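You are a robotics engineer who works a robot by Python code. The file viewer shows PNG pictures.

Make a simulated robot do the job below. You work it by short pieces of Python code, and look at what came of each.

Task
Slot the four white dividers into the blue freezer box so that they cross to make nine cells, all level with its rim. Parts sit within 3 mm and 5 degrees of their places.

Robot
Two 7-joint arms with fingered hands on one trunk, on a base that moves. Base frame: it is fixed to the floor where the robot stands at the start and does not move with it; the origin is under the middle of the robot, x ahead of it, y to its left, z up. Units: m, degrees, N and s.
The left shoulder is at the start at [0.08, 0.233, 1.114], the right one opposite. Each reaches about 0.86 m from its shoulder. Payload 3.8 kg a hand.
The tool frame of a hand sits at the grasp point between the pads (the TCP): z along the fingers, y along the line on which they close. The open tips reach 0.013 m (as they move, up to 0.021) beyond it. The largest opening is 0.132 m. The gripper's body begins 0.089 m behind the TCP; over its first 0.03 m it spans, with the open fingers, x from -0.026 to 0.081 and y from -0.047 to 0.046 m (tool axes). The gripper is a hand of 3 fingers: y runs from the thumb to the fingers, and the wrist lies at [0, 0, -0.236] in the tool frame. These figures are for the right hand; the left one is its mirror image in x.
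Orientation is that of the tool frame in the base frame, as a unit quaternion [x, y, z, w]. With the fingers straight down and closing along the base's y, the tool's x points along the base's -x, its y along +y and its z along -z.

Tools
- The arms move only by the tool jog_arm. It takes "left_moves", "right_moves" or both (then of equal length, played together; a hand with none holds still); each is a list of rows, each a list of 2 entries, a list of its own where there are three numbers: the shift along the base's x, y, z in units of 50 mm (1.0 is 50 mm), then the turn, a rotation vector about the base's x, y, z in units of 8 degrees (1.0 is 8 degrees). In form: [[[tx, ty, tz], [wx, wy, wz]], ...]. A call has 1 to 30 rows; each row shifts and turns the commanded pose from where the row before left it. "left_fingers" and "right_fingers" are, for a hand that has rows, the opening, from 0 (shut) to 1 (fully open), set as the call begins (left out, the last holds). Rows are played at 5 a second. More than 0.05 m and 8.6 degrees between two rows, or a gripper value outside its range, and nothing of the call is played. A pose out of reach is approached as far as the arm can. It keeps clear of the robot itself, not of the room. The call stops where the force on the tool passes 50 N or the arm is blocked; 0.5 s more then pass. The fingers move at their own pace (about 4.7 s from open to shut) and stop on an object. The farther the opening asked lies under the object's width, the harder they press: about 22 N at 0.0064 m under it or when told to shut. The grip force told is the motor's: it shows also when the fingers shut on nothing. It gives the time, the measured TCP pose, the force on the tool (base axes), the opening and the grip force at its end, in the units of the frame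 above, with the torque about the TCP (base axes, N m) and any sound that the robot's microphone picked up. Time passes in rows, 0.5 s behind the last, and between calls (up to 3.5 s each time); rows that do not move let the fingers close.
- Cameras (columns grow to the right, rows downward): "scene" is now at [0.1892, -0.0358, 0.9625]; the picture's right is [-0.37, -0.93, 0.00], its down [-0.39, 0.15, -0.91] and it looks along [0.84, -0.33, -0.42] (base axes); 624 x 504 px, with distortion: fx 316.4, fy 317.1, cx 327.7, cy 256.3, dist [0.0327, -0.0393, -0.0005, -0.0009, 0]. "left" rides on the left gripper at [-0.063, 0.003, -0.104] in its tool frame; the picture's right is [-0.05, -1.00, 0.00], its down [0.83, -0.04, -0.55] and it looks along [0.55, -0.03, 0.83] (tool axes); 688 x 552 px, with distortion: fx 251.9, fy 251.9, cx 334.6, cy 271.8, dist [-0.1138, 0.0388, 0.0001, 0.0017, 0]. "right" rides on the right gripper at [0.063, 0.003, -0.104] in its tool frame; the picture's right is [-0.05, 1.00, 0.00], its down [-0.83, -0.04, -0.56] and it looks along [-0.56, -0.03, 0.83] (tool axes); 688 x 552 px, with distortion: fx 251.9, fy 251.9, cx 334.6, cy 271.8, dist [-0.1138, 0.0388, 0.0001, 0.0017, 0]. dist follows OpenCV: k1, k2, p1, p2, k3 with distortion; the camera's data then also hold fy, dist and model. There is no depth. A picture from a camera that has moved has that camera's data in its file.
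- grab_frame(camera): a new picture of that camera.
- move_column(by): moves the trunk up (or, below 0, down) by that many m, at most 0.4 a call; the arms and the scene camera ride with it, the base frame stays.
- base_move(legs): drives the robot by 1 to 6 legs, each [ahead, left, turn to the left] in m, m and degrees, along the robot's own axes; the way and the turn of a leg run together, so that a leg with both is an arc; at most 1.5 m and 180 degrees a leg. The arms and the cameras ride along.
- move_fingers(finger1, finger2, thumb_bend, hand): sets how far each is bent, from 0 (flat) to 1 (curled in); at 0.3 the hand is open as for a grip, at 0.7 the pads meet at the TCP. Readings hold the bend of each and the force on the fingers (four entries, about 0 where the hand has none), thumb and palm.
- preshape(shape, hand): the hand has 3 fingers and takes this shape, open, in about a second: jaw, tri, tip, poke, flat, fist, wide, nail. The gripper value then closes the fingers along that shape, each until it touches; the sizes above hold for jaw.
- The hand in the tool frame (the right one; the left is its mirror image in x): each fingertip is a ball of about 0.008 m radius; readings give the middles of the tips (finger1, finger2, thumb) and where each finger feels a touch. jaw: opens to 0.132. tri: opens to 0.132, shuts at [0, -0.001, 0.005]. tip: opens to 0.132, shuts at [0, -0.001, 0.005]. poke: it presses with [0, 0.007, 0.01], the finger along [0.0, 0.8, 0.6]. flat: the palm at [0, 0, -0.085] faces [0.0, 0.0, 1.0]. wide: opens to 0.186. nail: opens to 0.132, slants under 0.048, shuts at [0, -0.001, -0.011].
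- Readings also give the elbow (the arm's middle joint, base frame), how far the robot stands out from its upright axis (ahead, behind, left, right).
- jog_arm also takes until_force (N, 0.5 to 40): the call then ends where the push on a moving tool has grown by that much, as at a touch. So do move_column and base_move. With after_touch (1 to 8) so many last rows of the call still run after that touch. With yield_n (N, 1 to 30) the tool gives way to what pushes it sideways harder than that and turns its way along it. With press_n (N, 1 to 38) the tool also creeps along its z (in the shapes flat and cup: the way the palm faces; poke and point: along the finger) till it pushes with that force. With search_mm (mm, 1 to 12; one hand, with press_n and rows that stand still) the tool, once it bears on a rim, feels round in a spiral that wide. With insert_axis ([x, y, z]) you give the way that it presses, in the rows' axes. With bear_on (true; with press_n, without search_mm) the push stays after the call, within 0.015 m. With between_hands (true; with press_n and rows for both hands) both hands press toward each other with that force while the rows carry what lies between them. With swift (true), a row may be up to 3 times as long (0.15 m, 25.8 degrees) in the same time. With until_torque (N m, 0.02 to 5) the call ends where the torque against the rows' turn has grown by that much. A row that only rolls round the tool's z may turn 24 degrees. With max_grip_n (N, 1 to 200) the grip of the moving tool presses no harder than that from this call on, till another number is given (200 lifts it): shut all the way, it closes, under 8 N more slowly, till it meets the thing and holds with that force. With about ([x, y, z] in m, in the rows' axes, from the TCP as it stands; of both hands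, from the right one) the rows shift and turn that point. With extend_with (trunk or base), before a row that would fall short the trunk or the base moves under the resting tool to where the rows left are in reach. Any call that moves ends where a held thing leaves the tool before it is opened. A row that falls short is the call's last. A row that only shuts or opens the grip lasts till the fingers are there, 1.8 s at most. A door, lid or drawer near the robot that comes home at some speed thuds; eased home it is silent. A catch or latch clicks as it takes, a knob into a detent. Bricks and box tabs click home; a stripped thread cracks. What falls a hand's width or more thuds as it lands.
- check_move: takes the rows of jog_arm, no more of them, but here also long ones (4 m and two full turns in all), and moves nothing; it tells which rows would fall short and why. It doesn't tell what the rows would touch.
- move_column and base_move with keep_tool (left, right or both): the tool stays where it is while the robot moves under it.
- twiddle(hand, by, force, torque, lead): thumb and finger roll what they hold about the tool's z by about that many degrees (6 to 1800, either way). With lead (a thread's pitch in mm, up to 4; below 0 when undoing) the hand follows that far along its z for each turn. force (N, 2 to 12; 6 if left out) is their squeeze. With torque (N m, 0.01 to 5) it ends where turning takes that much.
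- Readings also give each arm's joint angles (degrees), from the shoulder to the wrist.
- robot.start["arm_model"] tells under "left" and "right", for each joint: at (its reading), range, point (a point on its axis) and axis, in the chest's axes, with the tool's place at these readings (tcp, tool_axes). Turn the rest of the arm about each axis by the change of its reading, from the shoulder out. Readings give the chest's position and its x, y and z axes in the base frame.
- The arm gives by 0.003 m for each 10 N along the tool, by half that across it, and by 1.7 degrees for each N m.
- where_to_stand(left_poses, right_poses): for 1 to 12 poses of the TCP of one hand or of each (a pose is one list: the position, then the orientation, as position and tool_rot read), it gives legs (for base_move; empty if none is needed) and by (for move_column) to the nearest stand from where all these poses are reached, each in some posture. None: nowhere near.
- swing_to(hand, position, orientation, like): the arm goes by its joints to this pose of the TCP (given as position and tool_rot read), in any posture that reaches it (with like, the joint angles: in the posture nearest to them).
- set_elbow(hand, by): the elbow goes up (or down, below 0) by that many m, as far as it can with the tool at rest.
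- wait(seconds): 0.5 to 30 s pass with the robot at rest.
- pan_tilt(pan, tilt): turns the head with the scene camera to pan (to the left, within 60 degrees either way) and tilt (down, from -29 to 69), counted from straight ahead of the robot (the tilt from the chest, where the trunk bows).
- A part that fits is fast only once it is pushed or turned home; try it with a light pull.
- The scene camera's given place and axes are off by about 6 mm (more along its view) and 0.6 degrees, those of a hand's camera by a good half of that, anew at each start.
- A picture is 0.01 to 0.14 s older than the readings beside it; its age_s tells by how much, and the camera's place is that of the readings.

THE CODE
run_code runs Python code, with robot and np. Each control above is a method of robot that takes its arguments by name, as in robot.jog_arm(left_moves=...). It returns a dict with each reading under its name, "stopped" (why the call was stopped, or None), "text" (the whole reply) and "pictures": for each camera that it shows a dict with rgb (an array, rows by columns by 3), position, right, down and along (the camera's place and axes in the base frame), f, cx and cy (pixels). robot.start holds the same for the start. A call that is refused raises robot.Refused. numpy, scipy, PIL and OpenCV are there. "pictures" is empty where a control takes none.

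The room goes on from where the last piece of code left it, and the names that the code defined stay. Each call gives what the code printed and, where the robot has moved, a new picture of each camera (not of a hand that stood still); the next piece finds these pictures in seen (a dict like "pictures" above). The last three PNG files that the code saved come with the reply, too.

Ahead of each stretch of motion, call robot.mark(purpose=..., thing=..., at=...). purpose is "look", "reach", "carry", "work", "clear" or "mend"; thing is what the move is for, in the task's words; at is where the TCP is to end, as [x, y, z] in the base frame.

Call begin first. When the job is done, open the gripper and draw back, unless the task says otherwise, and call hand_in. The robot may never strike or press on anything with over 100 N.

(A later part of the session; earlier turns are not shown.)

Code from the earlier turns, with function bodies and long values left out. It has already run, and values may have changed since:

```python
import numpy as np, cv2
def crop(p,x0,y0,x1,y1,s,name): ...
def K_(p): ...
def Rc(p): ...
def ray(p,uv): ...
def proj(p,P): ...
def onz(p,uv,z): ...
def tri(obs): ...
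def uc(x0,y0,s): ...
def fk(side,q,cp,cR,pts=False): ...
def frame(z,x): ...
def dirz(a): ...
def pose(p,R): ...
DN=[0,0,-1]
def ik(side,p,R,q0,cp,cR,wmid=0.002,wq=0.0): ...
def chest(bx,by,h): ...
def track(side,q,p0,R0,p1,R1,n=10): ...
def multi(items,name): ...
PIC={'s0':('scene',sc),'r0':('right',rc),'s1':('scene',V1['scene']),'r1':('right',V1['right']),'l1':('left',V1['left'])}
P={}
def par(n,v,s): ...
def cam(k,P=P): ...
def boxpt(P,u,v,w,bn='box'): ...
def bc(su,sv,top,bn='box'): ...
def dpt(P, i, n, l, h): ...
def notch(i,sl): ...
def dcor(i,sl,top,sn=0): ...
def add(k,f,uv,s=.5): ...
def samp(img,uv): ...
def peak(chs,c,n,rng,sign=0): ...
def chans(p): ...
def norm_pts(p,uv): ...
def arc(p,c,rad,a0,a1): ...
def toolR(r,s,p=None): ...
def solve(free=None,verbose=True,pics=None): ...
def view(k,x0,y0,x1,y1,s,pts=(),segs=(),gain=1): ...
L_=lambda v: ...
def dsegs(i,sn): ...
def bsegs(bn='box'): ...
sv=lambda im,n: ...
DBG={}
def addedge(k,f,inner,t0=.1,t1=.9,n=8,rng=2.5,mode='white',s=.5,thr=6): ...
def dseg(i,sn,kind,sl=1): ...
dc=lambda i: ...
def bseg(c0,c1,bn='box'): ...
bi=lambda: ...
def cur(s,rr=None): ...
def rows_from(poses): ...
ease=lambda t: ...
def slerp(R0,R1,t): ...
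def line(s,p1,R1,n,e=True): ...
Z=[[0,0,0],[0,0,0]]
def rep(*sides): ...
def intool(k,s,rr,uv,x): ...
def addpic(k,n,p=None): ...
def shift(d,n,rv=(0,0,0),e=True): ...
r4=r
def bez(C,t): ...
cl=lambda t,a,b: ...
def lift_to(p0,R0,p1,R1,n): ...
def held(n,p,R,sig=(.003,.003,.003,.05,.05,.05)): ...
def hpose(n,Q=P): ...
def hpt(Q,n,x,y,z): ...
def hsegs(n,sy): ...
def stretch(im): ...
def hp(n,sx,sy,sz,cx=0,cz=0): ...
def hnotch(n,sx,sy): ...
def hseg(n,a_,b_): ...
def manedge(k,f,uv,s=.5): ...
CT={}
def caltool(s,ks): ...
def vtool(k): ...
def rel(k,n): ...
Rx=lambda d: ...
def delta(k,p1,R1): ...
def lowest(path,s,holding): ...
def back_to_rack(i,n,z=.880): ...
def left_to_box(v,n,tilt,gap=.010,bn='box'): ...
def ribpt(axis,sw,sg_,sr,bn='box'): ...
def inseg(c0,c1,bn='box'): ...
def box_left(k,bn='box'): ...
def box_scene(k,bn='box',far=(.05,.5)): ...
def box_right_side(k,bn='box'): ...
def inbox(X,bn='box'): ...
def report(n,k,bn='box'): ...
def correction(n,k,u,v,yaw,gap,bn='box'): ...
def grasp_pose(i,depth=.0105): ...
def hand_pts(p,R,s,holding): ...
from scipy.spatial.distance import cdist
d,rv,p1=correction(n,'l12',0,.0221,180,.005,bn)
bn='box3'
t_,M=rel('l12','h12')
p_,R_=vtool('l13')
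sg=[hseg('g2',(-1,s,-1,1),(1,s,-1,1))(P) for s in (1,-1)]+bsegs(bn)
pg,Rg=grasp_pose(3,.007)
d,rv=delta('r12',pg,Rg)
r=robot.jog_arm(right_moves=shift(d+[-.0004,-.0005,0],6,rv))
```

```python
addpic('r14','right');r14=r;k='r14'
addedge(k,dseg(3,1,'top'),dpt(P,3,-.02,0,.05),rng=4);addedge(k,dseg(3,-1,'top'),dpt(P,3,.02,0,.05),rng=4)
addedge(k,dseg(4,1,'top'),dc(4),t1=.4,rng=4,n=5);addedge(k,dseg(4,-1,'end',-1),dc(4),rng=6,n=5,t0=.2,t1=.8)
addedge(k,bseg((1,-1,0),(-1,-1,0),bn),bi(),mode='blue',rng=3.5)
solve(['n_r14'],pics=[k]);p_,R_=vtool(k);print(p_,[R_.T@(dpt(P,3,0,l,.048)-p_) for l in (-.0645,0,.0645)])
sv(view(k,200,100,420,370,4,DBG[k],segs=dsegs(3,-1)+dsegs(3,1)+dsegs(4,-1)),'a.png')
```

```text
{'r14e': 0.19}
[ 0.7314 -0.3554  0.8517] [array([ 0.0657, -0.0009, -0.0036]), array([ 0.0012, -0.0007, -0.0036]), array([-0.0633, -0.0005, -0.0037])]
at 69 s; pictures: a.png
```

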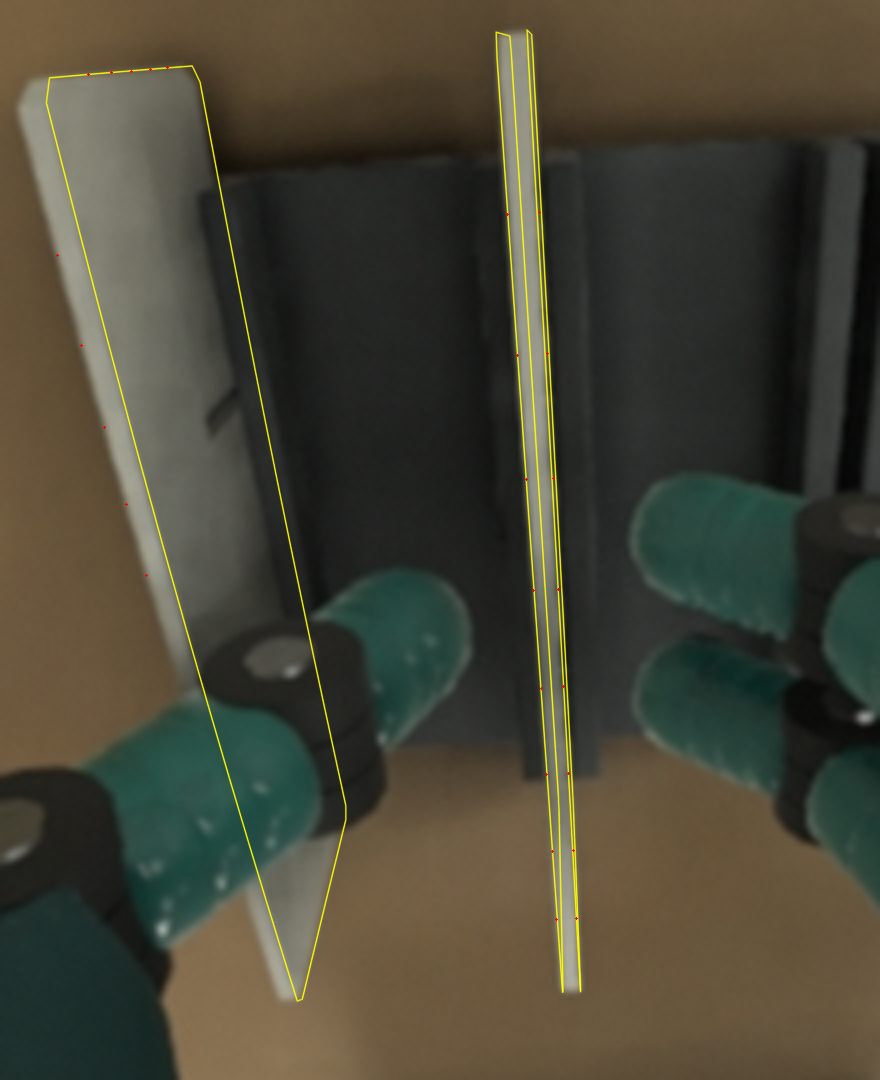

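```python
r=robot.jog_arm(right_moves=shift(R_@[.0013,-.0004,-.0008],1)+[Z]*6,right_fingers=0.0);rep('right')
def right_to_box(u,n,tilt,t_in,gap=.010,bn='box3',t0=0.0):
    p0,R0=cur('right');Rd=frame(DN,dirz(np.degrees(P[bn][2])-90));R1=Rd@Rx(-tilt)
    p1=boxpt(P,u,0,P['bdim'][1]+gap+.024,bn)-R1@t_in;o=[]
    for t in np.linspace(0,1,n+1):
        s=ease(cl(t,.2+t0,.92));z=p0[2]+(p1[2]+.018-p0[2])*ease(cl(t,0,.42+t0))-.018*ease(cl(t,.7,1))
        o.append((np.r_[(p0+(p1-p0)*s)[:2],z],slerp(R0,R1,s)))
    return o
N=24
PRr=right_to_box(.0221,N,3.0,np.array([0,-.001,.021]))
p0,R0=cur('left');pLrest=np.array([.585,.115,.955]);RLrest=frame(DN,dirz(194.9+70))
PL=[(bez([p0,p0+[0,0,.085],[p0[0],p0[1],pLrest[2]],pLrest],ease(cl(t,0,.72))),slerp(R0,RLrest,ease(cl(t,.2,.8)))) for t in np.linspace(0,1,N+1)]
rr_,rl_=rows_from(PRr),rows_from(PL)
print(max(np.linalg.norm(x[1]) for x in rr_+rl_),max(np.linalg.norm(x[0]) for x in rr_+rl_))
for (p,R),lo,(pl,_) in zip(PRr,lowest(PRr,'right',1),PL): print(p,lo,pl)
gap=[cdist(hand_pts(*a_,'right',1),hand_pts(*b_,'left',0)).min() for a_,b_ in zip(PRr,PL)];print(np.round(gap,3))
print(robot.check_move(left_moves=rl_,right_moves=rr_)['text'])
C=dict(PIC['l13'][1]);C['position']=pLrest+RLrest@CT['left'][0];C['right'],C['down'],C['along']=(RLrest@CT['left'][1]).T
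print(proj(C,[bc(*c,1)(P) for c in [(1,1),(1,-1),(-1,-1),(-1,1)]]))
```

```text
t 70.6 stopped None ["right joints allow a turn about the tool's z of: [110.0, -230.0]"]
right ('position', [0.7324, -0.358, 0.8529]) ('tool_rot', [0.758, -0.653, -0.002, 0.0]) ('force', [-1.1, -1.0, 0.0]) ('torque', [-0.04, -0.03, -0.05]) ('width', 0.0) ('grip_force', 21.8) ('finger forces', [11.5, 9.2, 0.1, 0.1, 20.4, 0.1]) ('fingertips', [[0.0125, 0.0068, 0.0051], [-0.0128, 0.0077, 0.0058], [0.0002, -0.0055, 0.0041]]) ('joint angles', [107.2, 73.3, -85.5, 107.0, -84.4, 77.4, 57.9])
{'right_mean force': [0.06, -0.24, 0.27], 'right_touch': [[0.0109, 0.002, 0.0053], [-0.012, 0.0027, 0.004], [0.0005, 0.0, 0.004]], "right joints allow a turn about the tool's z of": [110.0, -230.0]}
0.9086344057333773 0.6103129628853838
[ 0.7324 -0.358   0.8529] 0.81 [ 0.6713 -0.0893  0.844 ]
[ 0.7324 -0.358   0.8549] 0.812 [ 0.6713 -0.0893  0.8464]
[ 0.7324 -0.358   0.8604] 0.817 [ 0.6713 -0.0893  0.8532]
[ 0.7324 -0.358   0.8685] 0.825 [ 0.6713 -0.0892  0.8633]
[ 0.7324 -0.358   0.8783] 0.835 [ 0.6711 -0.0888  0.8755]
[ 0.7324 -0.3579  0.8891] 0.846 [ 0.6706 -0.0876  0.8887]
[ 0.7319 -0.3545  0.8999] 0.857 [ 0.6694 -0.0849  0.9019]
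[ 0.7309 -0.3467  0.9098] 0.867 [ 0.6673 -0.0798  0.9143]
[ 0.7293 -0.3351  0.9181] 0.875 [ 0.6637 -0.0714  0.9253]
[ 0.7273 -0.3203  0.9238] 0.881 [ 0.6584 -0.0587  0.9345]
[ 0.725  -0.3029  0.9261] 0.883 [ 0.651  -0.0413  0.9417]
[ 0.7223 -0.2835  0.9261] 0.883 [ 0.6417 -0.0193  0.9471]
[ 0.7195 -0.2626  0.9261] 0.883 [0.6308 0.0065 0.9508]
[ 0.7166 -0.2409  0.9261] 0.883 [0.619  0.0346 0.953 ]
[ 0.7136 -0.2189  0.9261] 0.883 [0.6072 0.0624 0.9543]
[ 0.7107 -0.1973  0.9261] 0.883 [0.5968 0.0872 0.9548]
[ 0.7079 -0.1765  0.9261] 0.883 [0.589  0.1056 0.955 ]
[ 0.7053 -0.1573  0.9261] 0.883 [0.5852 0.1145 0.955 ]
[ 0.703  -0.1402  0.9248] 0.882 [0.585 0.115 0.955]
[ 0.701  -0.1258  0.9221] 0.879 [0.585 0.115 0.955]
[ 0.6995 -0.1146  0.9186] 0.876 [0.585 0.115 0.955]
[ 0.6986 -0.1073  0.9149] 0.872 [0.585 0.115 0.955]
[ 0.6982 -0.1045  0.9115] 0.869 [0.585 0.115 0.955]
[ 0.6982 -0.1045  0.9091] 0.866 [0.585 0.115 0.955]
[ 0.6982 -0.1045  0.9081] 0.865 [0.585 0.115 0.955]
[0.152 0.152 0.152 0.153 0.153 0.155 0.155 0.152 0.149 0.148 0.151 0.157 0.167 0.178 0.19  0.198 0.201 0.195 0.181 0.168 0.156 0.148 0.145 0.144 0.144]
every row is in reach
left fingertips at the last pose, as now bent (base frame): [[0.572, 0.128, 0.95], [0.569, 0.104, 0.95], [0.6, 0.113, 0.951]]
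right fingertips at the last pose, as now bent (base frame): [[0.695, -0.118, 0.902], [0.687, -0.095, 0.903], [0.704, -0.103, 0.903]]
[[462.1405 318.8081]
 [461.7811 381.6908]
 [372.1508 398.5565]
 [349.2848 343.6238]]
at 71 s; pictures: scene, right
```

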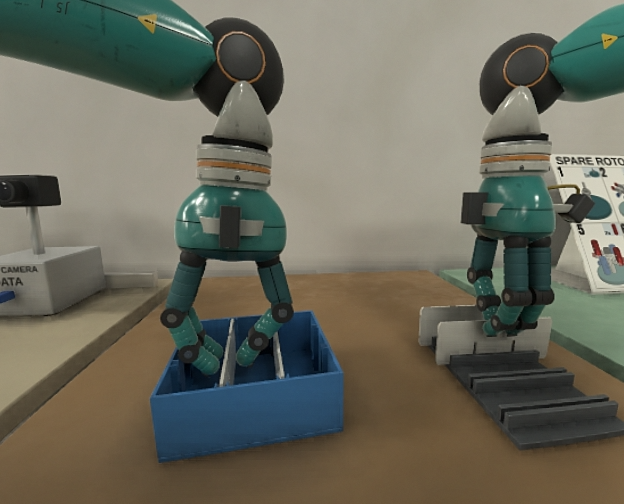

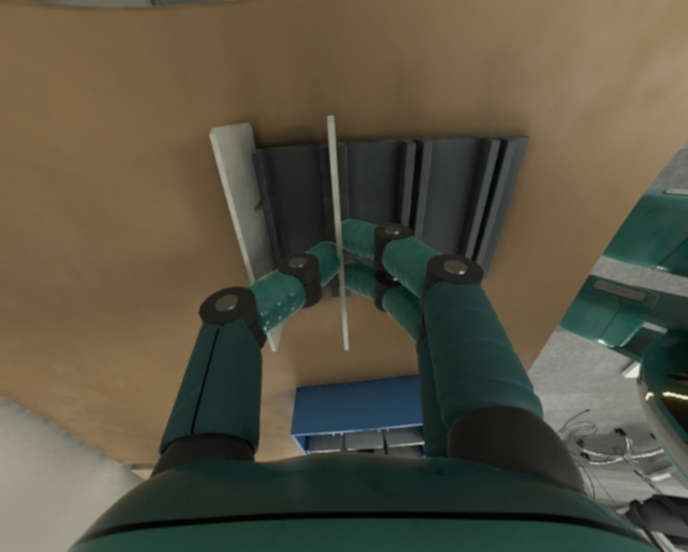

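```python
for pr,yw in [([.56,.085,.99],0),([.56,.085,.99],15),([.56,.085,.99],25),([.56,.085,1.02],15)]:
    RLrest=frame(DN,dirz(194.9+yw));C['position']=np.array(pr)+RLrest@CT['left'][0];C['right'],C['down'],C['along']=(RLrest@CT['left'][1]).T
    print(pr,yw,proj(C,[bc(*c,1)(P) for c in [(1,1),(1,-1),(-1,-1),(-1,1)]]+[boxpt(P,.022,v,.11) for v in (.065,-.065)]).round().tolist())
```

```text
[0.56, 0.085, 0.99] 0 [[562.0, 18.0], [847.0, -30.0], [607.0, 213.0], [488.0, 204.0], [596.0, 94.0], [953.0, 50.0]]
[0.56, 0.085, 0.99] 15 [[560.0, 99.0], [687.0, 151.0], [559.0, 270.0], [469.0, 238.0], [577.0, 170.0], [715.0, 220.0]]
[0.56, 0.085, 0.99] 25 [[553.0, 144.0], [634.0, 212.0], [528.0, 299.0], [454.0, 257.0], [560.0, 210.0], [647.0, 274.0]]
[0.56, 0.085, 1.02] 15 [[534.0, 101.0], [643.0, 150.0], [542.0, 258.0], [458.0, 227.0], [547.0, 162.0], [660.0, 209.0]]
at 71 s; pictures: none, as the robot has not moved
```

```python
p0,R0=cur('left');pLrest=np.array([.565,.08,1.0]);RLrest=frame(DN,dirz(194.9+22))
PL=[(bez([p0,p0+[0,0,.10],[p0[0],p0[1],pLrest[2]-.02],pLrest],ease(cl(t,0,.75))),slerp(R0,RLrest,ease(cl(t,.2,.75)))) for t in np.linspace(0,1,N+1)]
rr_,rl_=rows_from(PRr),rows_from(PL)
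gap=[cdist(hand_pts(*a_,'right',1),hand_pts(*b_,'left',0)).min() for a_,b_ in zip(PRr,PL)];print(min(gap))
c_=robot.check_move(left_moves=rl_,right_moves=rr_)['text'];print(c_);assert c_.startswith('every') and min(gap)>.08
robot.mark(purpose="carry",thing="third white divider, notches down, to the blue freezer box",at=L_(PRr[-1][0]))
r=robot.jog_arm(left_moves=rl_,right_moves=rr_);rep('left','right')
```

```text
0.1168380751070646
every row is in reach
left fingertips at the last pose, as now bent (base frame): [[0.566, 0.098, 0.995], [0.546, 0.085, 0.995], [0.574, 0.068, 0.996]]
right fingertips at the last pose, as now bent (base frame): [[0.695, -0.118, 0.902], [0.687, -0.095, 0.903], [0.704, -0.103, 0.903]]
t 75.7 stopped None ["left joints allow a turn about the tool's z of: [170.0, -170.0]", "right joints allow a turn about the tool's z of: [110.0, -240.0]"]
left ('position', [0.5627, 0.078, 0.9995]) ('tool_rot', [-0.313, 0.95, 0.001, 0.001]) ('force', [-0.2, -0.4, 0.0]) ('torque', [0.0, 0.02, 0.0]) ('width', 0.0137) ('grip_force', 0.0) ('finger forces', [0.0, 0.0, 0.0, 0.0, 0.0, 0.0]) ('fingertips', [[-0.012, 0.0131, 0.0049], [0.0117, 0.0148, 0.0051], [-0.0006, -0.0143, 0.0044]]) ('joint angles', [123.3, 86.2, -78.4, 123.8, -67.8, 91.2, 2.0])
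{"left joints allow a turn about the tool's z of": [170.0, -170.0]}
right ('position', [0.6994, -0.1044, 0.9067]) ('tool_rot', [0.794, -0.608, -0.012, 0.019]) ('force', [0.2, 0.3, -0.5]) ('torque', [0.0, 0.0, -0.01]) ('width', 0.0) ('grip_force', 22.0) ('finger forces', [10.8, 9.6, 0.0, 0.0, 20.6, 0.0]) ('fingertips', [[0.0125, 0.0068, 0.0051], [-0.0123, 0.0081, 0.0046], [0.0002, -0.0055, 0.0041]]) ('joint angles', [120.1, 33.7, -82.5, 81.1, -77.5, 86.6, 66.9])
{'right_touch': [[0.0114, 0.0029, 0.0047], [-0.0117, 0.0032, 0.0039], [0.0007, -0.0001, 0.0042]], "right joints allow a turn about the tool's z of": [110.0, -240.0]}
at 76 s; pictures: scene, right, left
```

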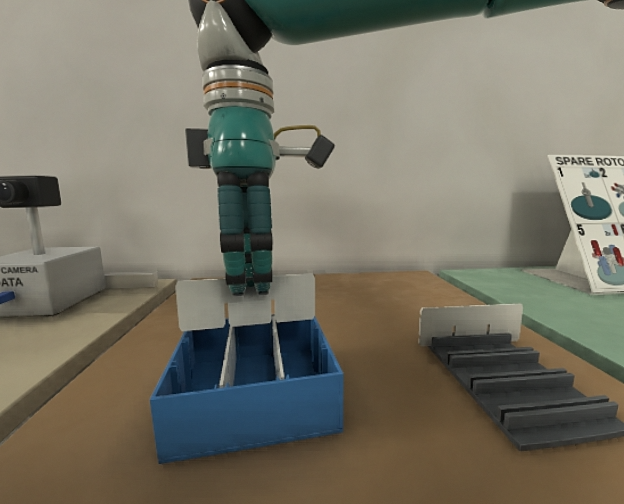

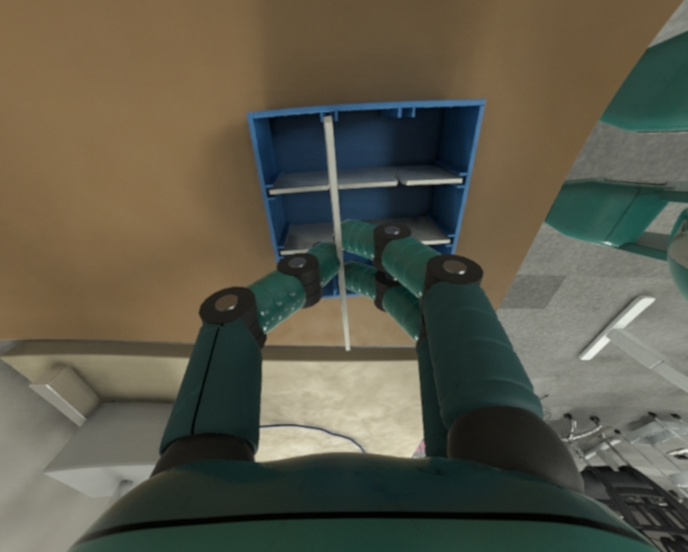

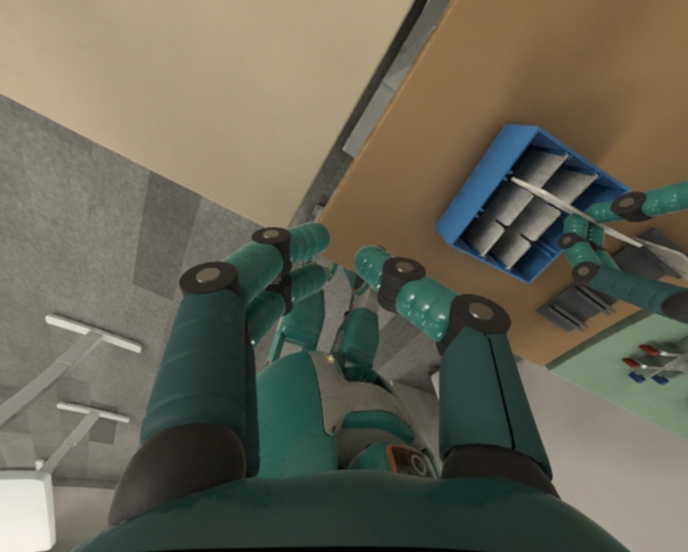

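```python
addpic('r15','right');addpic('l15','left');addpic('s15','scene');r15=r
sv(view('r15',285,90,385,370,5),'a.png')
sv(view('s15',160,255,345,385,7),'b.png')
sv(view('l15',530,140,660,290,7),'c.png')
```

```text
at 76 s; pictures: a.png, b.png, c.png
```

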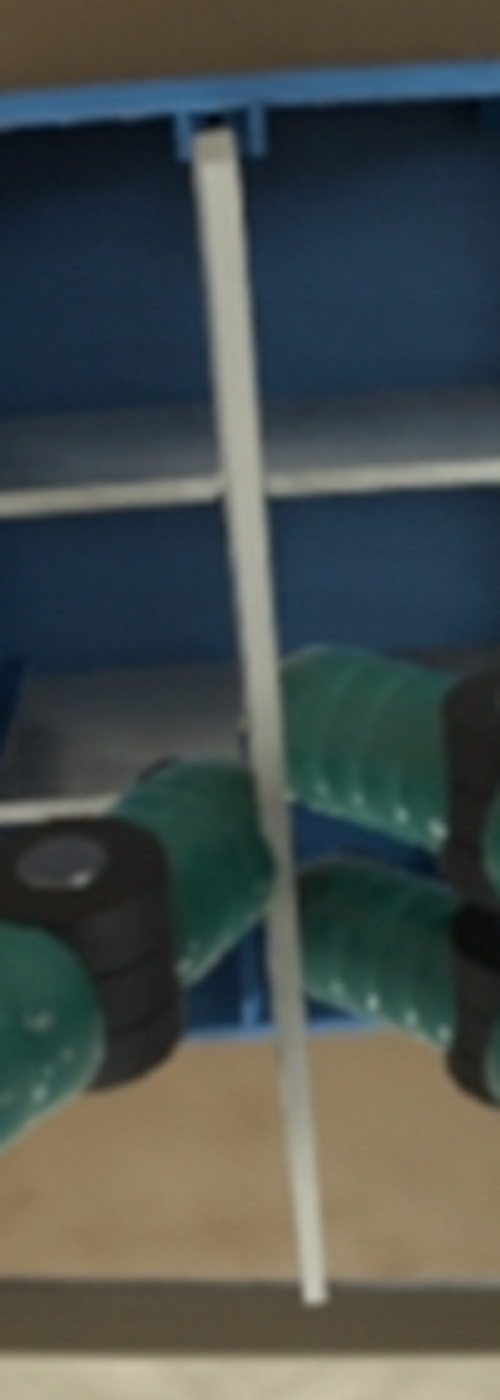

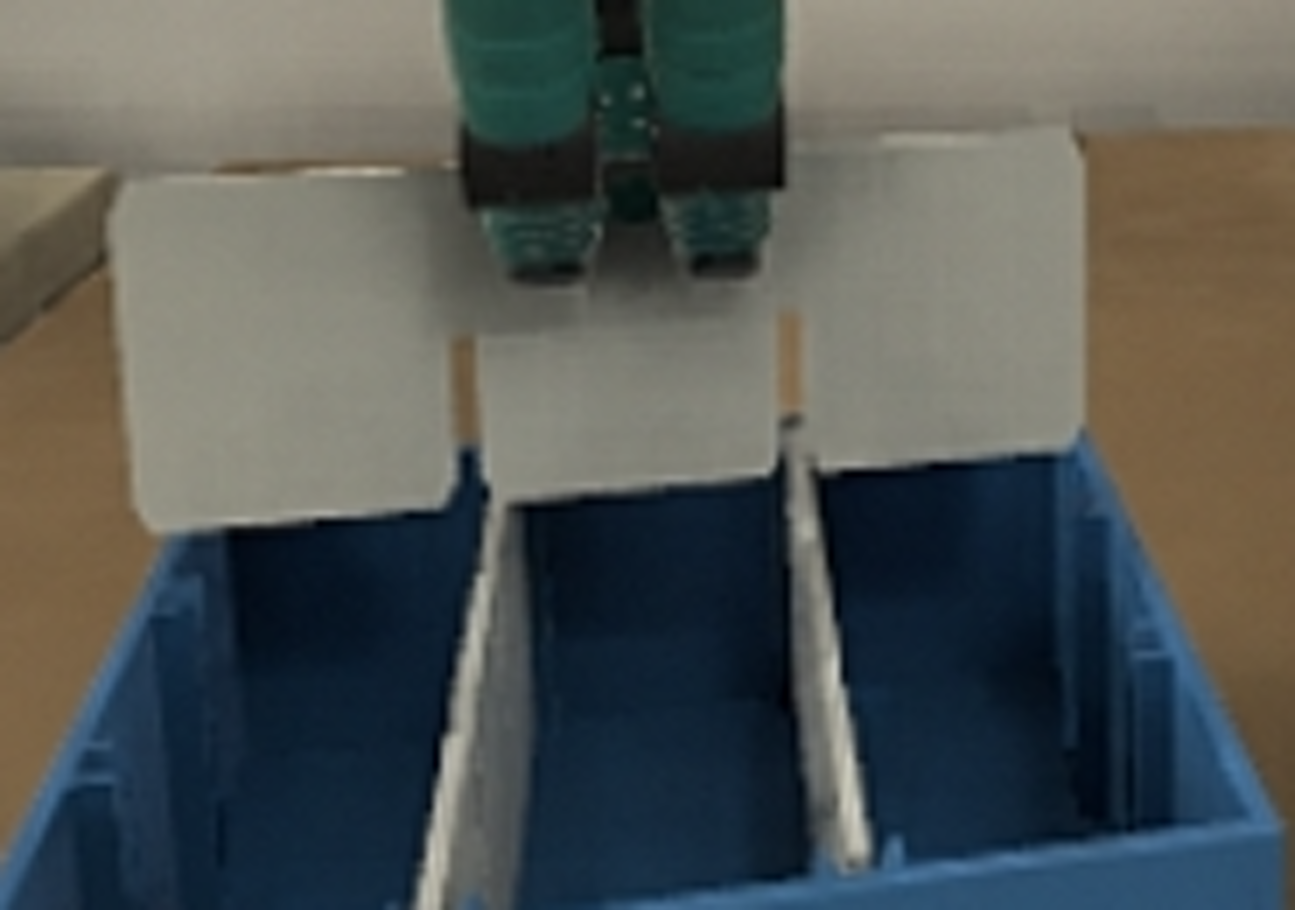

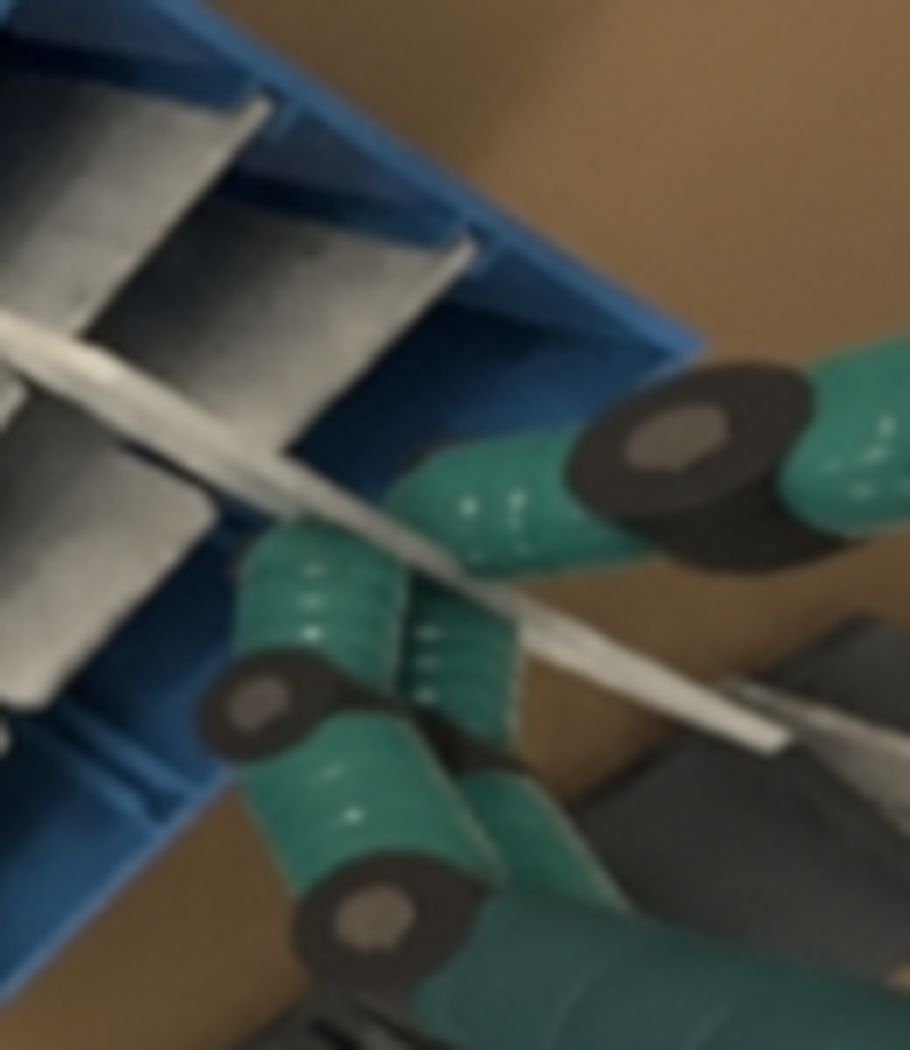

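```python
par('box4',P['box3'].copy(),[.001,.001,.01]);bn='box4';n='h15'
p_,R_=vtool('r15');held(n,p_+R_@[0,0,.0215],R_@Rx(3))
a=uc(285,90,5)
for f,uv in [(hp(n,1,1,-1,0,1),(233,127)),(hp(n,1,1,-1,1),(237,161)),(hp(n,-1,-1,-1,1),(304,1303)),(hp(n,-1,1,-1,1),(326,1302)),(hp(n,1,-1,1,0,1),(193,131)),
  (ribpt('v',-1,1,1,bn),(184,163)),(ribpt('v',-1,1,-1,bn),(259,156)),(ribpt('v',1,1,1,bn),(251,995))]: add('r15',f,a(*uv),.4)
def box_right_top(k,bn,nr):
    addedge(k,bseg((1,-1,1),(-1,-1,1),bn),bi(),mode='blue',n=12,rng=5)
    addedge(k,bseg((1,-1,1),(1,1,1),bn),bi(),mode='blue',t1=.45,rng=4);addedge(k,bseg((-1,-1,1),(-1,1,1),bn),bi(),mode='blue',t1=.45,rng=4)
    for t0,t1 in nr: addedge(k,bseg((1,1,1),(-1,1,1),bn),bi(),mode='blue',t0=t0,t1=t1,n=4,rng=3.5)
box_right_top('r15',bn,[(.22,.29),(.39,.45)]);box_scene('s15',bn,far=None)
def box_left_side(k,bn):
    for c0,c1,t0,t1 in [((1,1,1),(1,-1,1),.1,.9),((1,1,0),(-1,1,0),.1,.9),((-1,1,1),(-1,-1,1),.1,.9),((1,1,1),(1,1,0),.2,.8),((-1,-1,1),(1,-1,1),.05,.22)]: addedge(k,bseg(c0,c1,bn),bi(),mode='blue',t0=t0,t1=t1,n=7,rng=3.5)
box_left_side('l15',bn)
a=uc(160,255,7)
add('s15',hnotch(n,-1,1),a(463,335));add('s15',hnotch(n,1,1),a(791,313))
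a=uc(530,140,7);add('l15',hp(n,1,0,-1,1),a(783,745))
fr=[n,bn,'n_l15','n_r15','n_s15'];pk=['l15','r15','s15'];solve(fr,False,pk)
def face_edges(k,n):
    c_=hpt(P,n,0,0,0)
    for t0,t1 in [(.08,.28),(.42,.62),(.73,.95)]: addedge(k,hseg(n,(-1,1,1),(1,1,1)),c_,t0=t0,t1=t1,n=4)
    addedge(k,hseg(n,(-1,1,-1),(-1,1,1)),c_,t0=.3,t1=.85,n=6);addedge(k,hseg(n,(1,1,-1),(1,1,1)),c_,t0=.2,t1=.8,n=6)
face_edges('s15',n)
addedge('l15',hseg(n,(-1,-1,-1),(-1,-1,1)),hpt(P,n,0,.02,0),t0=.55,t1=.92,n=5);addedge('l15',hseg(n,(-1,1,1),(1,1,1)),hpt(P,n,0,-.02,0),t0=.02,t1=.1,n=3)
solve(fr,True,pk);report(n,'r15',bn)
sg=hsegs(n,1)+hsegs(n,-1)+bsegs(bn)
sv(view('r15',240,90,495,360,4,DBG['r15'],segs=sg),'a.png');sv(view('s15',140,255,355,470,5,DBG['s15'],segs=sg),'b.png');sv(view('l15',430,115,660,290,5,DBG['l15'],segs=sg),'c.png')
d,rv,p1=correction(n,'r15',.0221,0,-90,.005,bn);print(d,rv)
```

```text
box4 [ 676.9 -110.3  266.5] +- [0.2 0.2 1.4]
h15 [ -2.2   0.    0.6  -3.  -16.7 -25.3] +- [0.2 0.2 0.2 4.2 2.6 1.6]
{'r15p': 0.42, 's15p': 0.35, 'l15p': 0.12, 'r15e': 0.19, 's15e': 0.18, 'l15e': 0.12}
end -1 top [20.5 65.9 58. ] bottom [20.8 66.4 10.1]
end 1 top [ 23.5 -63.   56.6] bottom [ 23.8 -62.5   8.7]
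in tool [-0.0019 -0.0004  0.0212] [ 2.9117 -0.876  -1.5439] tool [ 0.6988 -0.1044  0.9077]
[ 0.0004 -0.0014 -0.0044] [-0.6708  0.1287 -1.3338]
at 76 s; pictures: a.png, b.png, c.png
```

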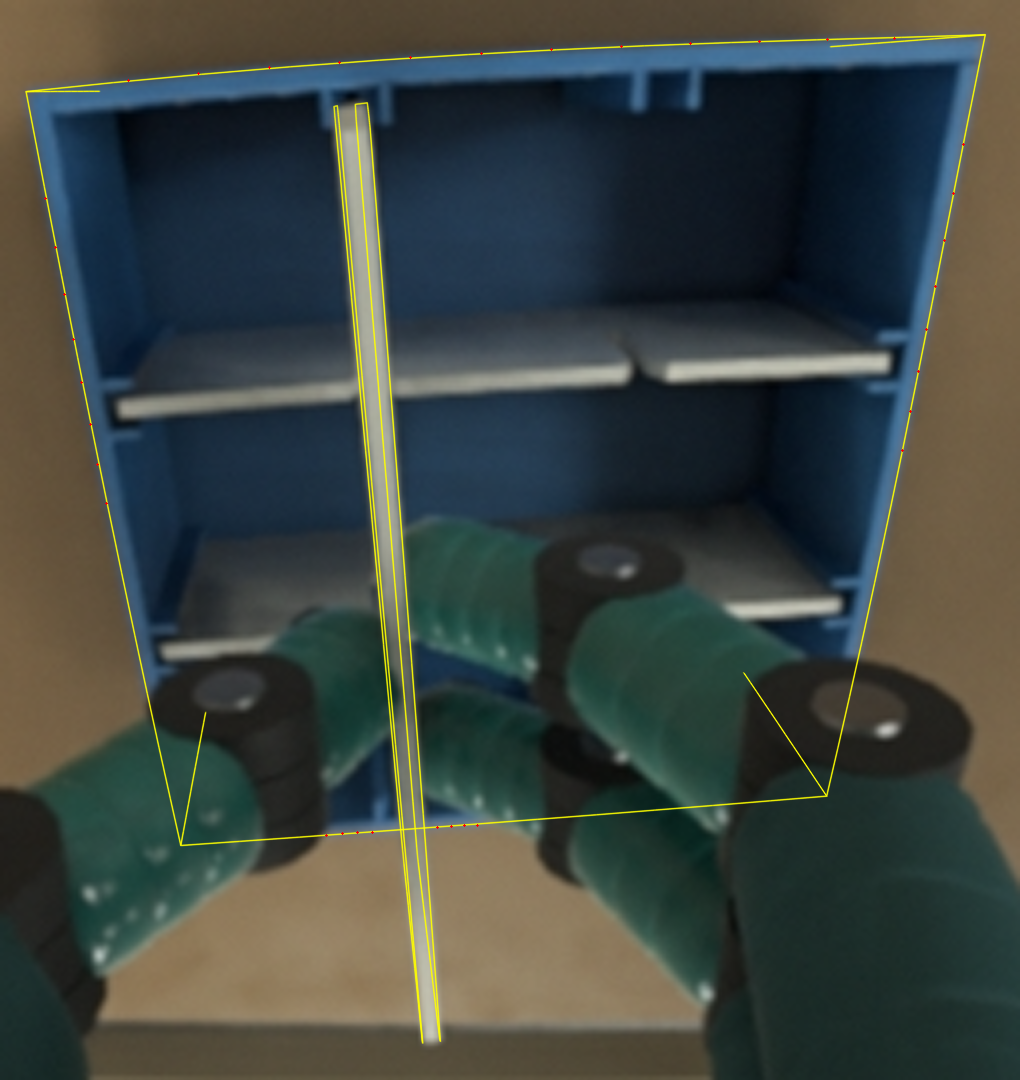

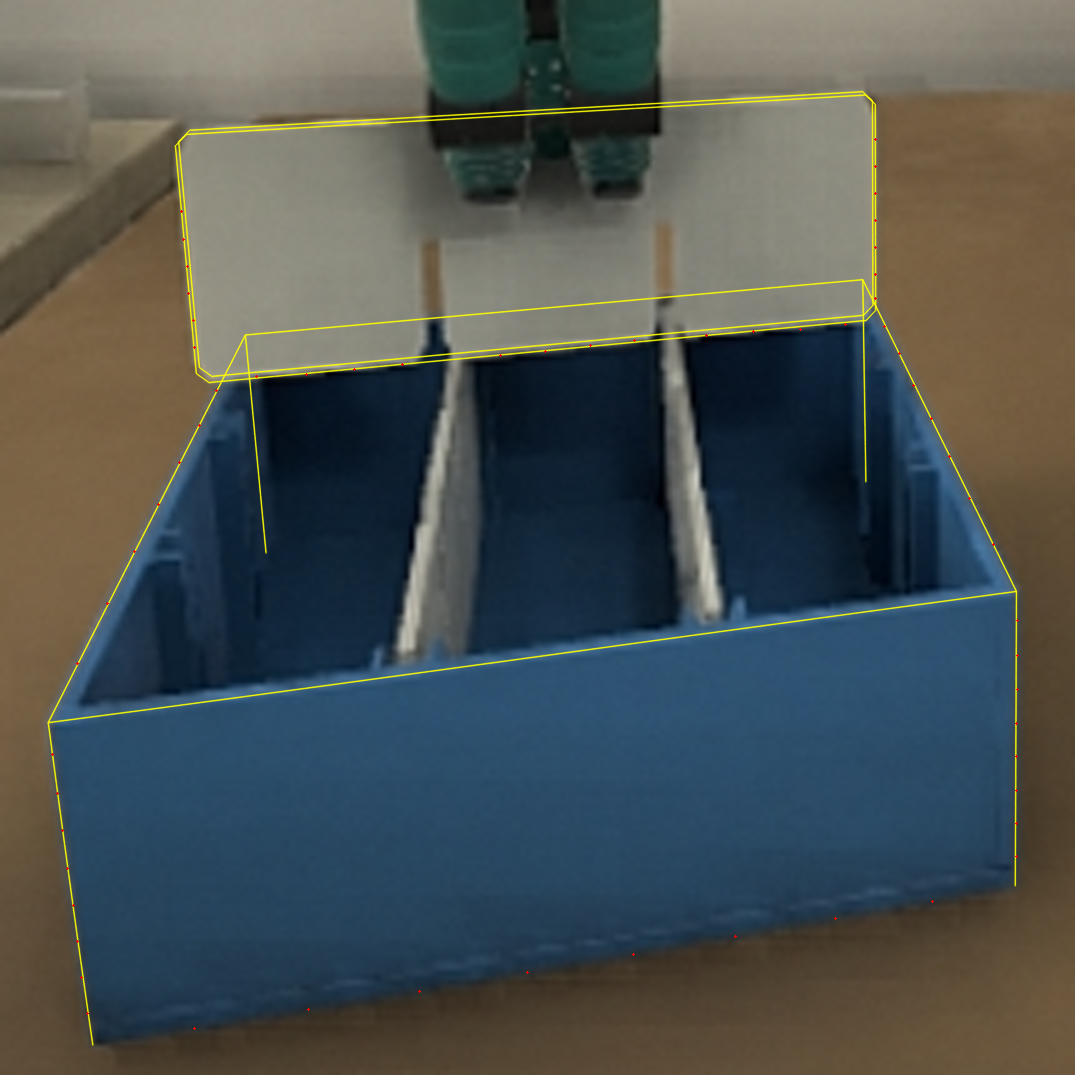

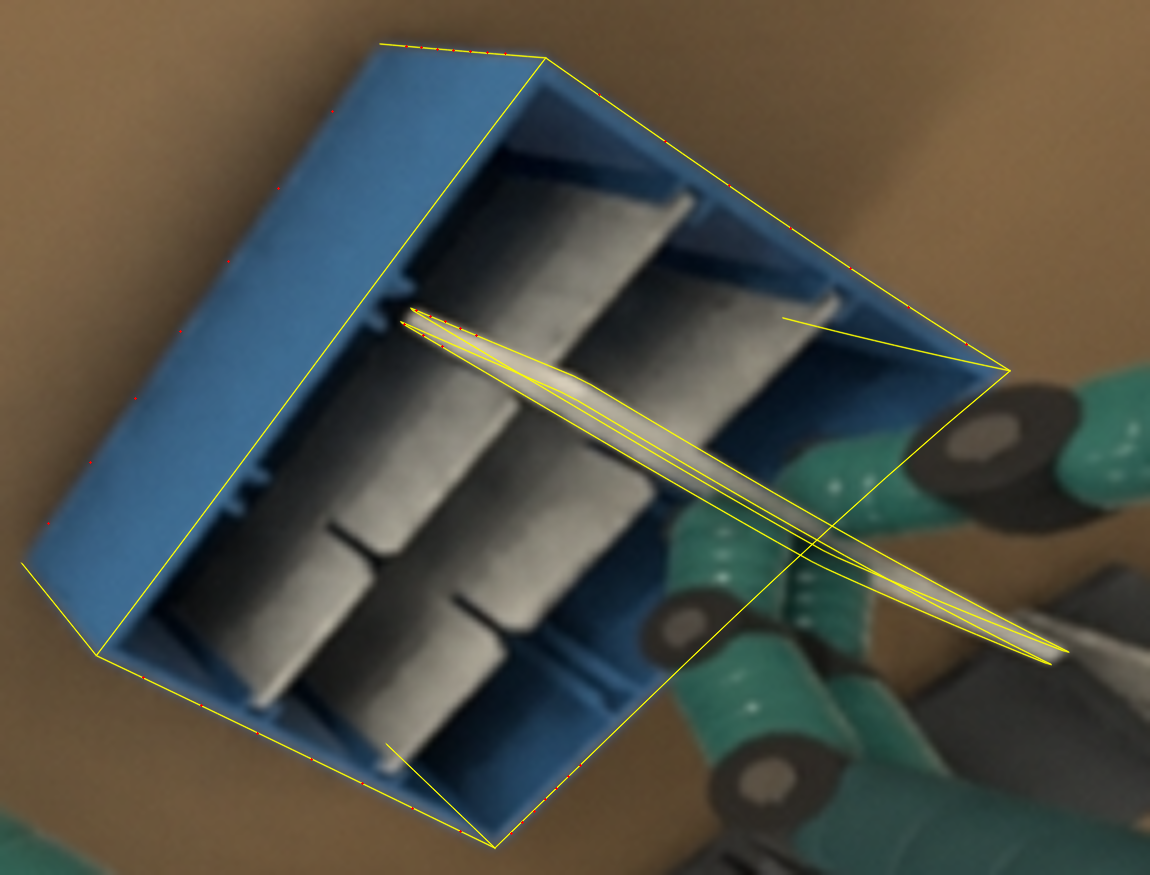

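```python
robot.mark(purpose="carry",thing="third white divider, into the grooves and across the lower dividers",at=L_(p1-[0,0,.053]))
r=robot.jog_arm(right_moves=shift(d,3,rv,e=False)+shift([0,0,-.017],8,e=False)+shift([0,0,-.026],7,e=False)+shift([0,0,-.012],8,e=False),until_force=4);rep('right')
```

```text
t 81.1 stopped None ["right joints allow a turn about the tool's z of: [130.0, -240.0]"]
right ('position', [0.6993, -0.1058, 0.8494]) ('tool_rot', [0.787, -0.617, -0.012, 0.023]) ('force', [-1.0, 0.4, 3.6]) ('torque', [0.01, -0.04, -0.01]) ('width', 0.0) ('grip_force', 21.9) ('finger forces', [11.9, 10.7, 0.0, 0.1, 22.6, 0.0]) ('fingertips', [[0.0125, 0.0068, 0.0051], [-0.0127, 0.0065, 0.0046], [0.0002, -0.0055, 0.0041]]) ('joint angles', [115.3, 31.9, -85.2, 80.8, -81.3, 82.3, 68.3])
{'right_touch': [[0.0114, 0.0021, 0.0047], [-0.0122, 0.0027, 0.0042], [-0.0001, -0.0012, 0.0045]], "right joints allow a turn about the tool's z of": [130.0, -240.0]}
at 81 s; pictures: scene, right
```

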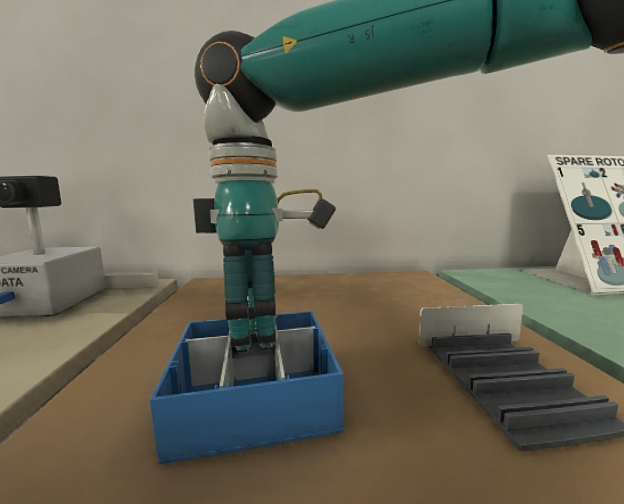

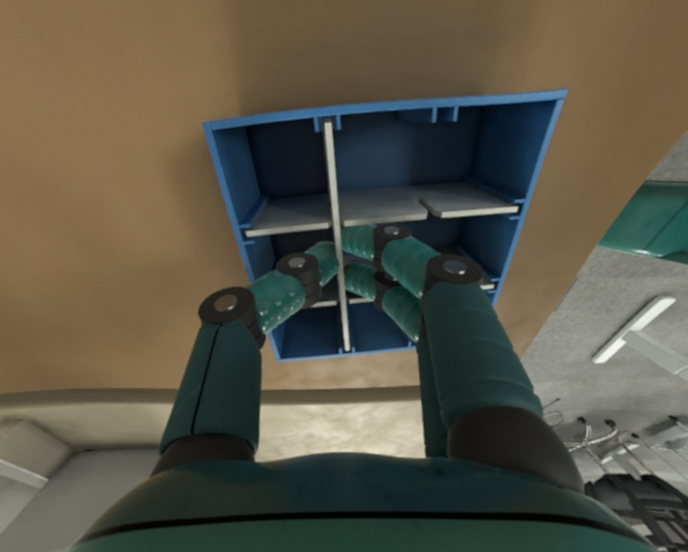

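```python
addpic('r16','right');addpic('s16','scene');addpic('l16','left',robot.grab_frame(camera='left')['pictures']['left']);r16=r
par('box5',P['box4'].copy(),[.001,.001,.01]);bn='box5'
box_right_top('r16',bn,[(.05,.3),(.4,.6)]);box_scene('s16',bn,far=(.75,.95));box_left_side('l16',bn)
solve([bn,'n_r16','n_s16','n_l16'],True,['r16','s16','l16'])
t_,M=rel('r15','h15');p_,R_=vtool('r16');held('h16',p_+R_@t_,R_@M);report('h16','r16',bn)
held('g3',boxpt(P,.0221,0,P['bdim'][1]-.024,bn),frame(DN,dirz(np.degrees(P[bn][2])-90)))
sg=[hseg('g3',(-1,s,-1,1),(1,s,-1,1))(P) for s in (1,-1)]+bsegs(bn)
sv(np.hstack([view('r16',290,95,400,370,4),view('r16',290,95,400,370,4,segs=sg)]),'a.png')
sv(np.vstack([view('s16',165,305,335,385,7),view('s16',165,305,335,385,7,segs=sg)]),'b.png')
```

```text
box5 [ 676.7 -110.2  267.4] +- [0.2 0.2 1.4]
{'r16e': 0.08, 's16e': 0.15, 'l16e': 0.85}
end -1 top [21.5 64.3 -0. ] bottom [ 21.4  64.5 -47.9]
end 1 top [ 21.4 -64.6  -0.5] bottom [ 21.3 -64.4 -48.5]
in tool [-0.0019 -0.0004  0.0212] [ 2.9117 -0.876  -1.5439] tool [ 0.6984 -0.106   0.8501]
at 81 s; pictures: a.png, b.png
```

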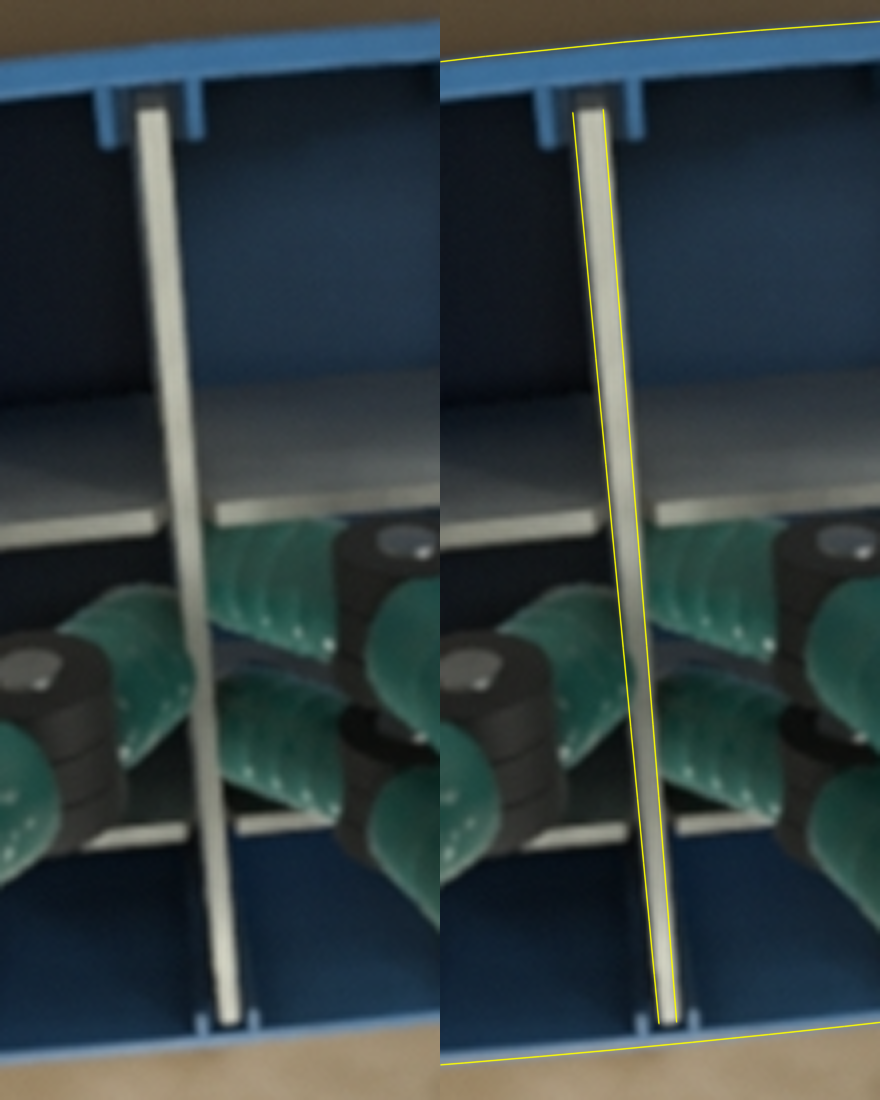

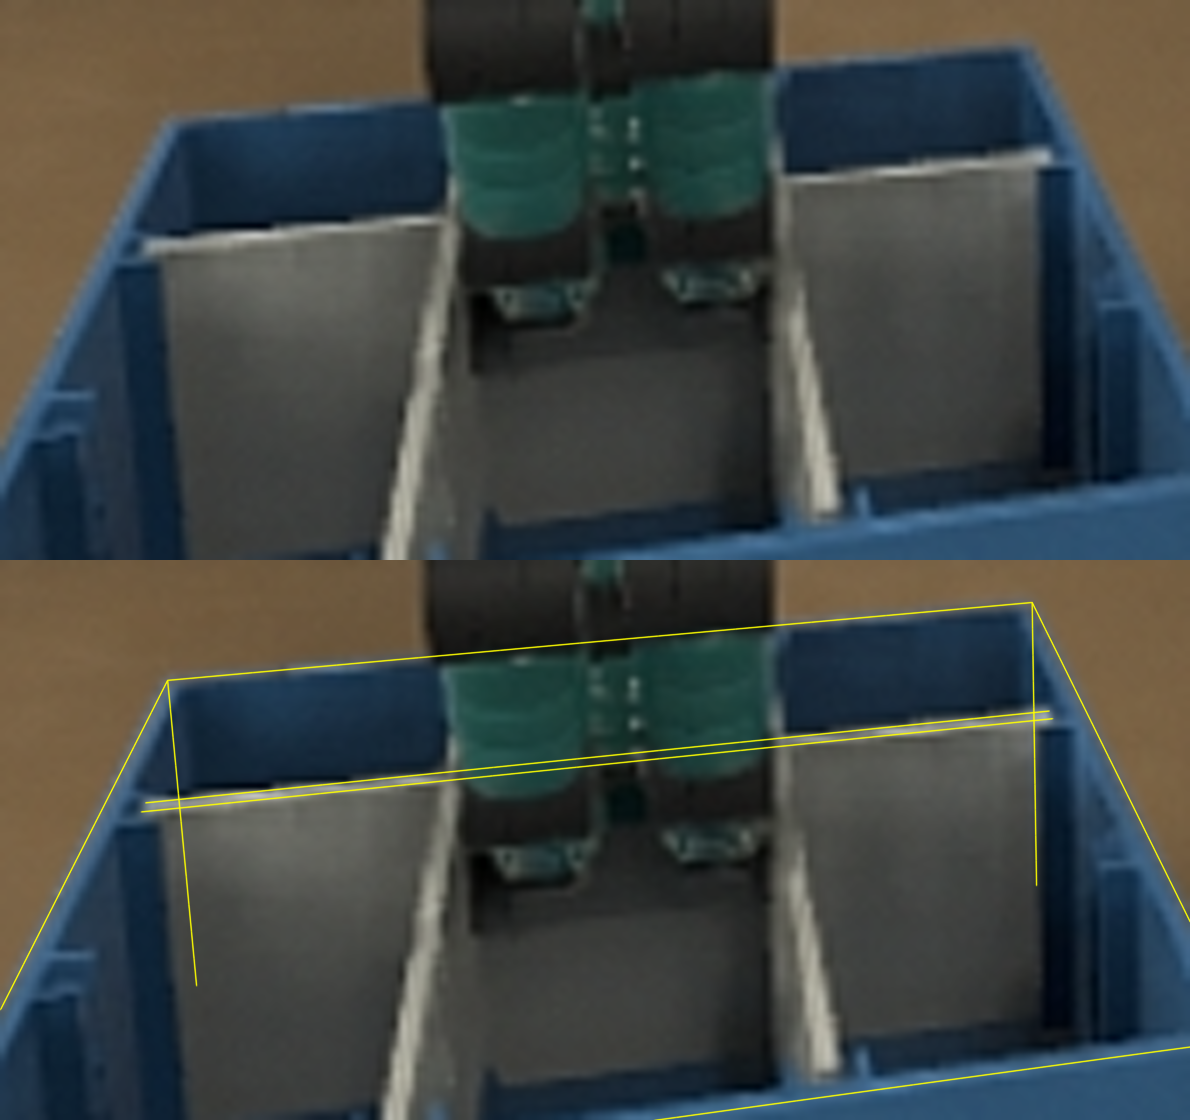

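```python
vhat=dirz(np.degrees(P[bn][2])+90)
robot.mark(purpose="clear",thing="third white divider",at=L_(cur('right')[0]))
r=robot.jog_arm(right_moves=[Z],right_fingers=0.12);rep('right')
assert r['right_width']>.012 and max(r['right_finger forces'])<3
pg,Rg=grasp_pose(4,.0075);p0,R0=cur('right');p1=pg+[-.0003,0,.028];N=18;PRr=[]
for t in np.linspace(0,1,N+1):
    s=ease(cl(t,.2,1));z=p0[2]+(.895-p0[2])*ease(cl(t,0,.36))+(p1[2]-.895)*ease(cl(t,.7,1))
    xy=p0+vhat*.0008*cl(t,0,.05)*(1-s)+(p1-p0)*s;PRr.append((np.r_[xy[:2],z],slerp(R0,Rg,s)))
rr_=rows_from(PRr);print([p.round(3).tolist() for p,_ in PRr[:8]])
c_=robot.check_move(right_moves=rr_)['text'];assert c_.startswith('every'),c_
robot.mark(purpose="reach",thing="fourth white divider",at=L_(pg))
r=robot.jog_arm(right_moves=rr_);rep('right')
addpic('r17','right');r17=r;k='r17'
addedge(k,dseg(4,1,'top'),dpt(P,4,-.02,0,.05),rng=4);addedge(k,dseg(4,-1,'top'),dpt(P,4,.02,0,.05),rng=4)
addedge(k,bseg((1,-1,0),(-1,-1,0),bn),bi(),mode='blue',rng=3.5,t1=.7);addedge(k,bseg((1,-1,0),(1,-1,1),bn),bi(),mode='blue',rng=3.5)
for sl,h in [(-1,.046),(1,.048)]:
    f=(lambda sl,h:lambda Q:tuple(dpt(Q,4,s*.0014,sl*(Q['ddim'][0]-(Q['ddim'][3] if sl>0 else 0)),h) for s in (-1,1)))(sl,h)
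    addedge(k,f,dpt(P,4,0,0,.048),t0=.4,t1=.6,n=3,rng=5,s=.3)
solve(['n_r17'],pics=[k]);p_,R_=vtool(k);print(p_,[R_.T@(dpt(P,4,0,l,.048)-p_) for l in (-.0645,0,.0645)])
sv(view(k,240,100,460,450,3,DBG[k],segs=dsegs(4,1)+dsegs(4,-1)+bsegs(bn)),'a.png')
```

```text
t 82.3 stopped None ["right joints allow a turn about the tool's z of: [130.0, -240.0]"]
right ('position', [0.6996, -0.1066, 0.8481]) ('tool_rot', [0.787, -0.617, -0.012, 0.024]) ('force', [-0.7, 0.1, 0.0]) ('torque', [0.02, -0.02, 0.02]) ('width', 0.0164) ('grip_force', 0.1) ('finger forces', [0.1, 0.1, 0.1, 0.1, 0.0, 0.1]) ('fingertips', [[0.0118, 0.0146, 0.0045], [-0.0112, 0.0161, 0.0046], [0.0001, -0.0174, 0.0044]]) ('joint angles', [115.2, 32.0, -85.3, 80.9, -81.3, 82.2, 68.4])
{'right_mean force': [0.18, 0.44, 1.78], "right joints allow a turn about the tool's z of": [130.0, -240.0]}
[[0.7, -0.107, 0.848], [0.699, -0.106, 0.851], [0.699, -0.106, 0.859], [0.699, -0.106, 0.869], [0.7, -0.106, 0.88], [0.701, -0.112, 0.889], [0.705, -0.124, 0.894], [0.71, -0.14, 0.895]]
t 86.3 stopped None ["right joints allow a turn about the tool's z of: [120.0, -220.0]"]
right ('position', [0.7754, -0.3489, 0.8797]) ('tool_rot', [0.757, -0.653, 0.0, 0.003]) ('force', [0.4, -0.9, 1.2]) ('torque', [-0.02, -0.02, 0.03]) ('width', 0.0165) ('grip_force', 0.2) ('finger forces', [0.0, 0.0, 0.1, 0.0, 0.0, 0.0]) ('fingertips', [[0.0118, 0.0163, 0.0058], [-0.0112, 0.0161, 0.0046], [0.0001, -0.0174, 0.0044]]) ('joint angles', [109.6, 68.7, -84.0, 95.7, -81.6, 81.6, 51.7])
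{"right joints allow a turn about the tool's z of": [120.0, -220.0]}
{'r17e': 0.8}
[ 0.6987 -0.1053  0.8505] [array([ 0.3202, -0.0117, -0.0031]), array([ 0.2559, -0.0176, -0.0039]), array([ 0.1917, -0.0235, -0.0047])]
code10:72: RuntimeWarning: invalid value encountered in cast
  uv=T(proj(cam(k),np.linspace(A,B_,12)));cv2.polylines(im,[np.round(uv*16).astype(np.int32)],False,(255,255,0),1,cv2.LINE_AA,4)
at 86 s; pictures: scene, right, a.png
```

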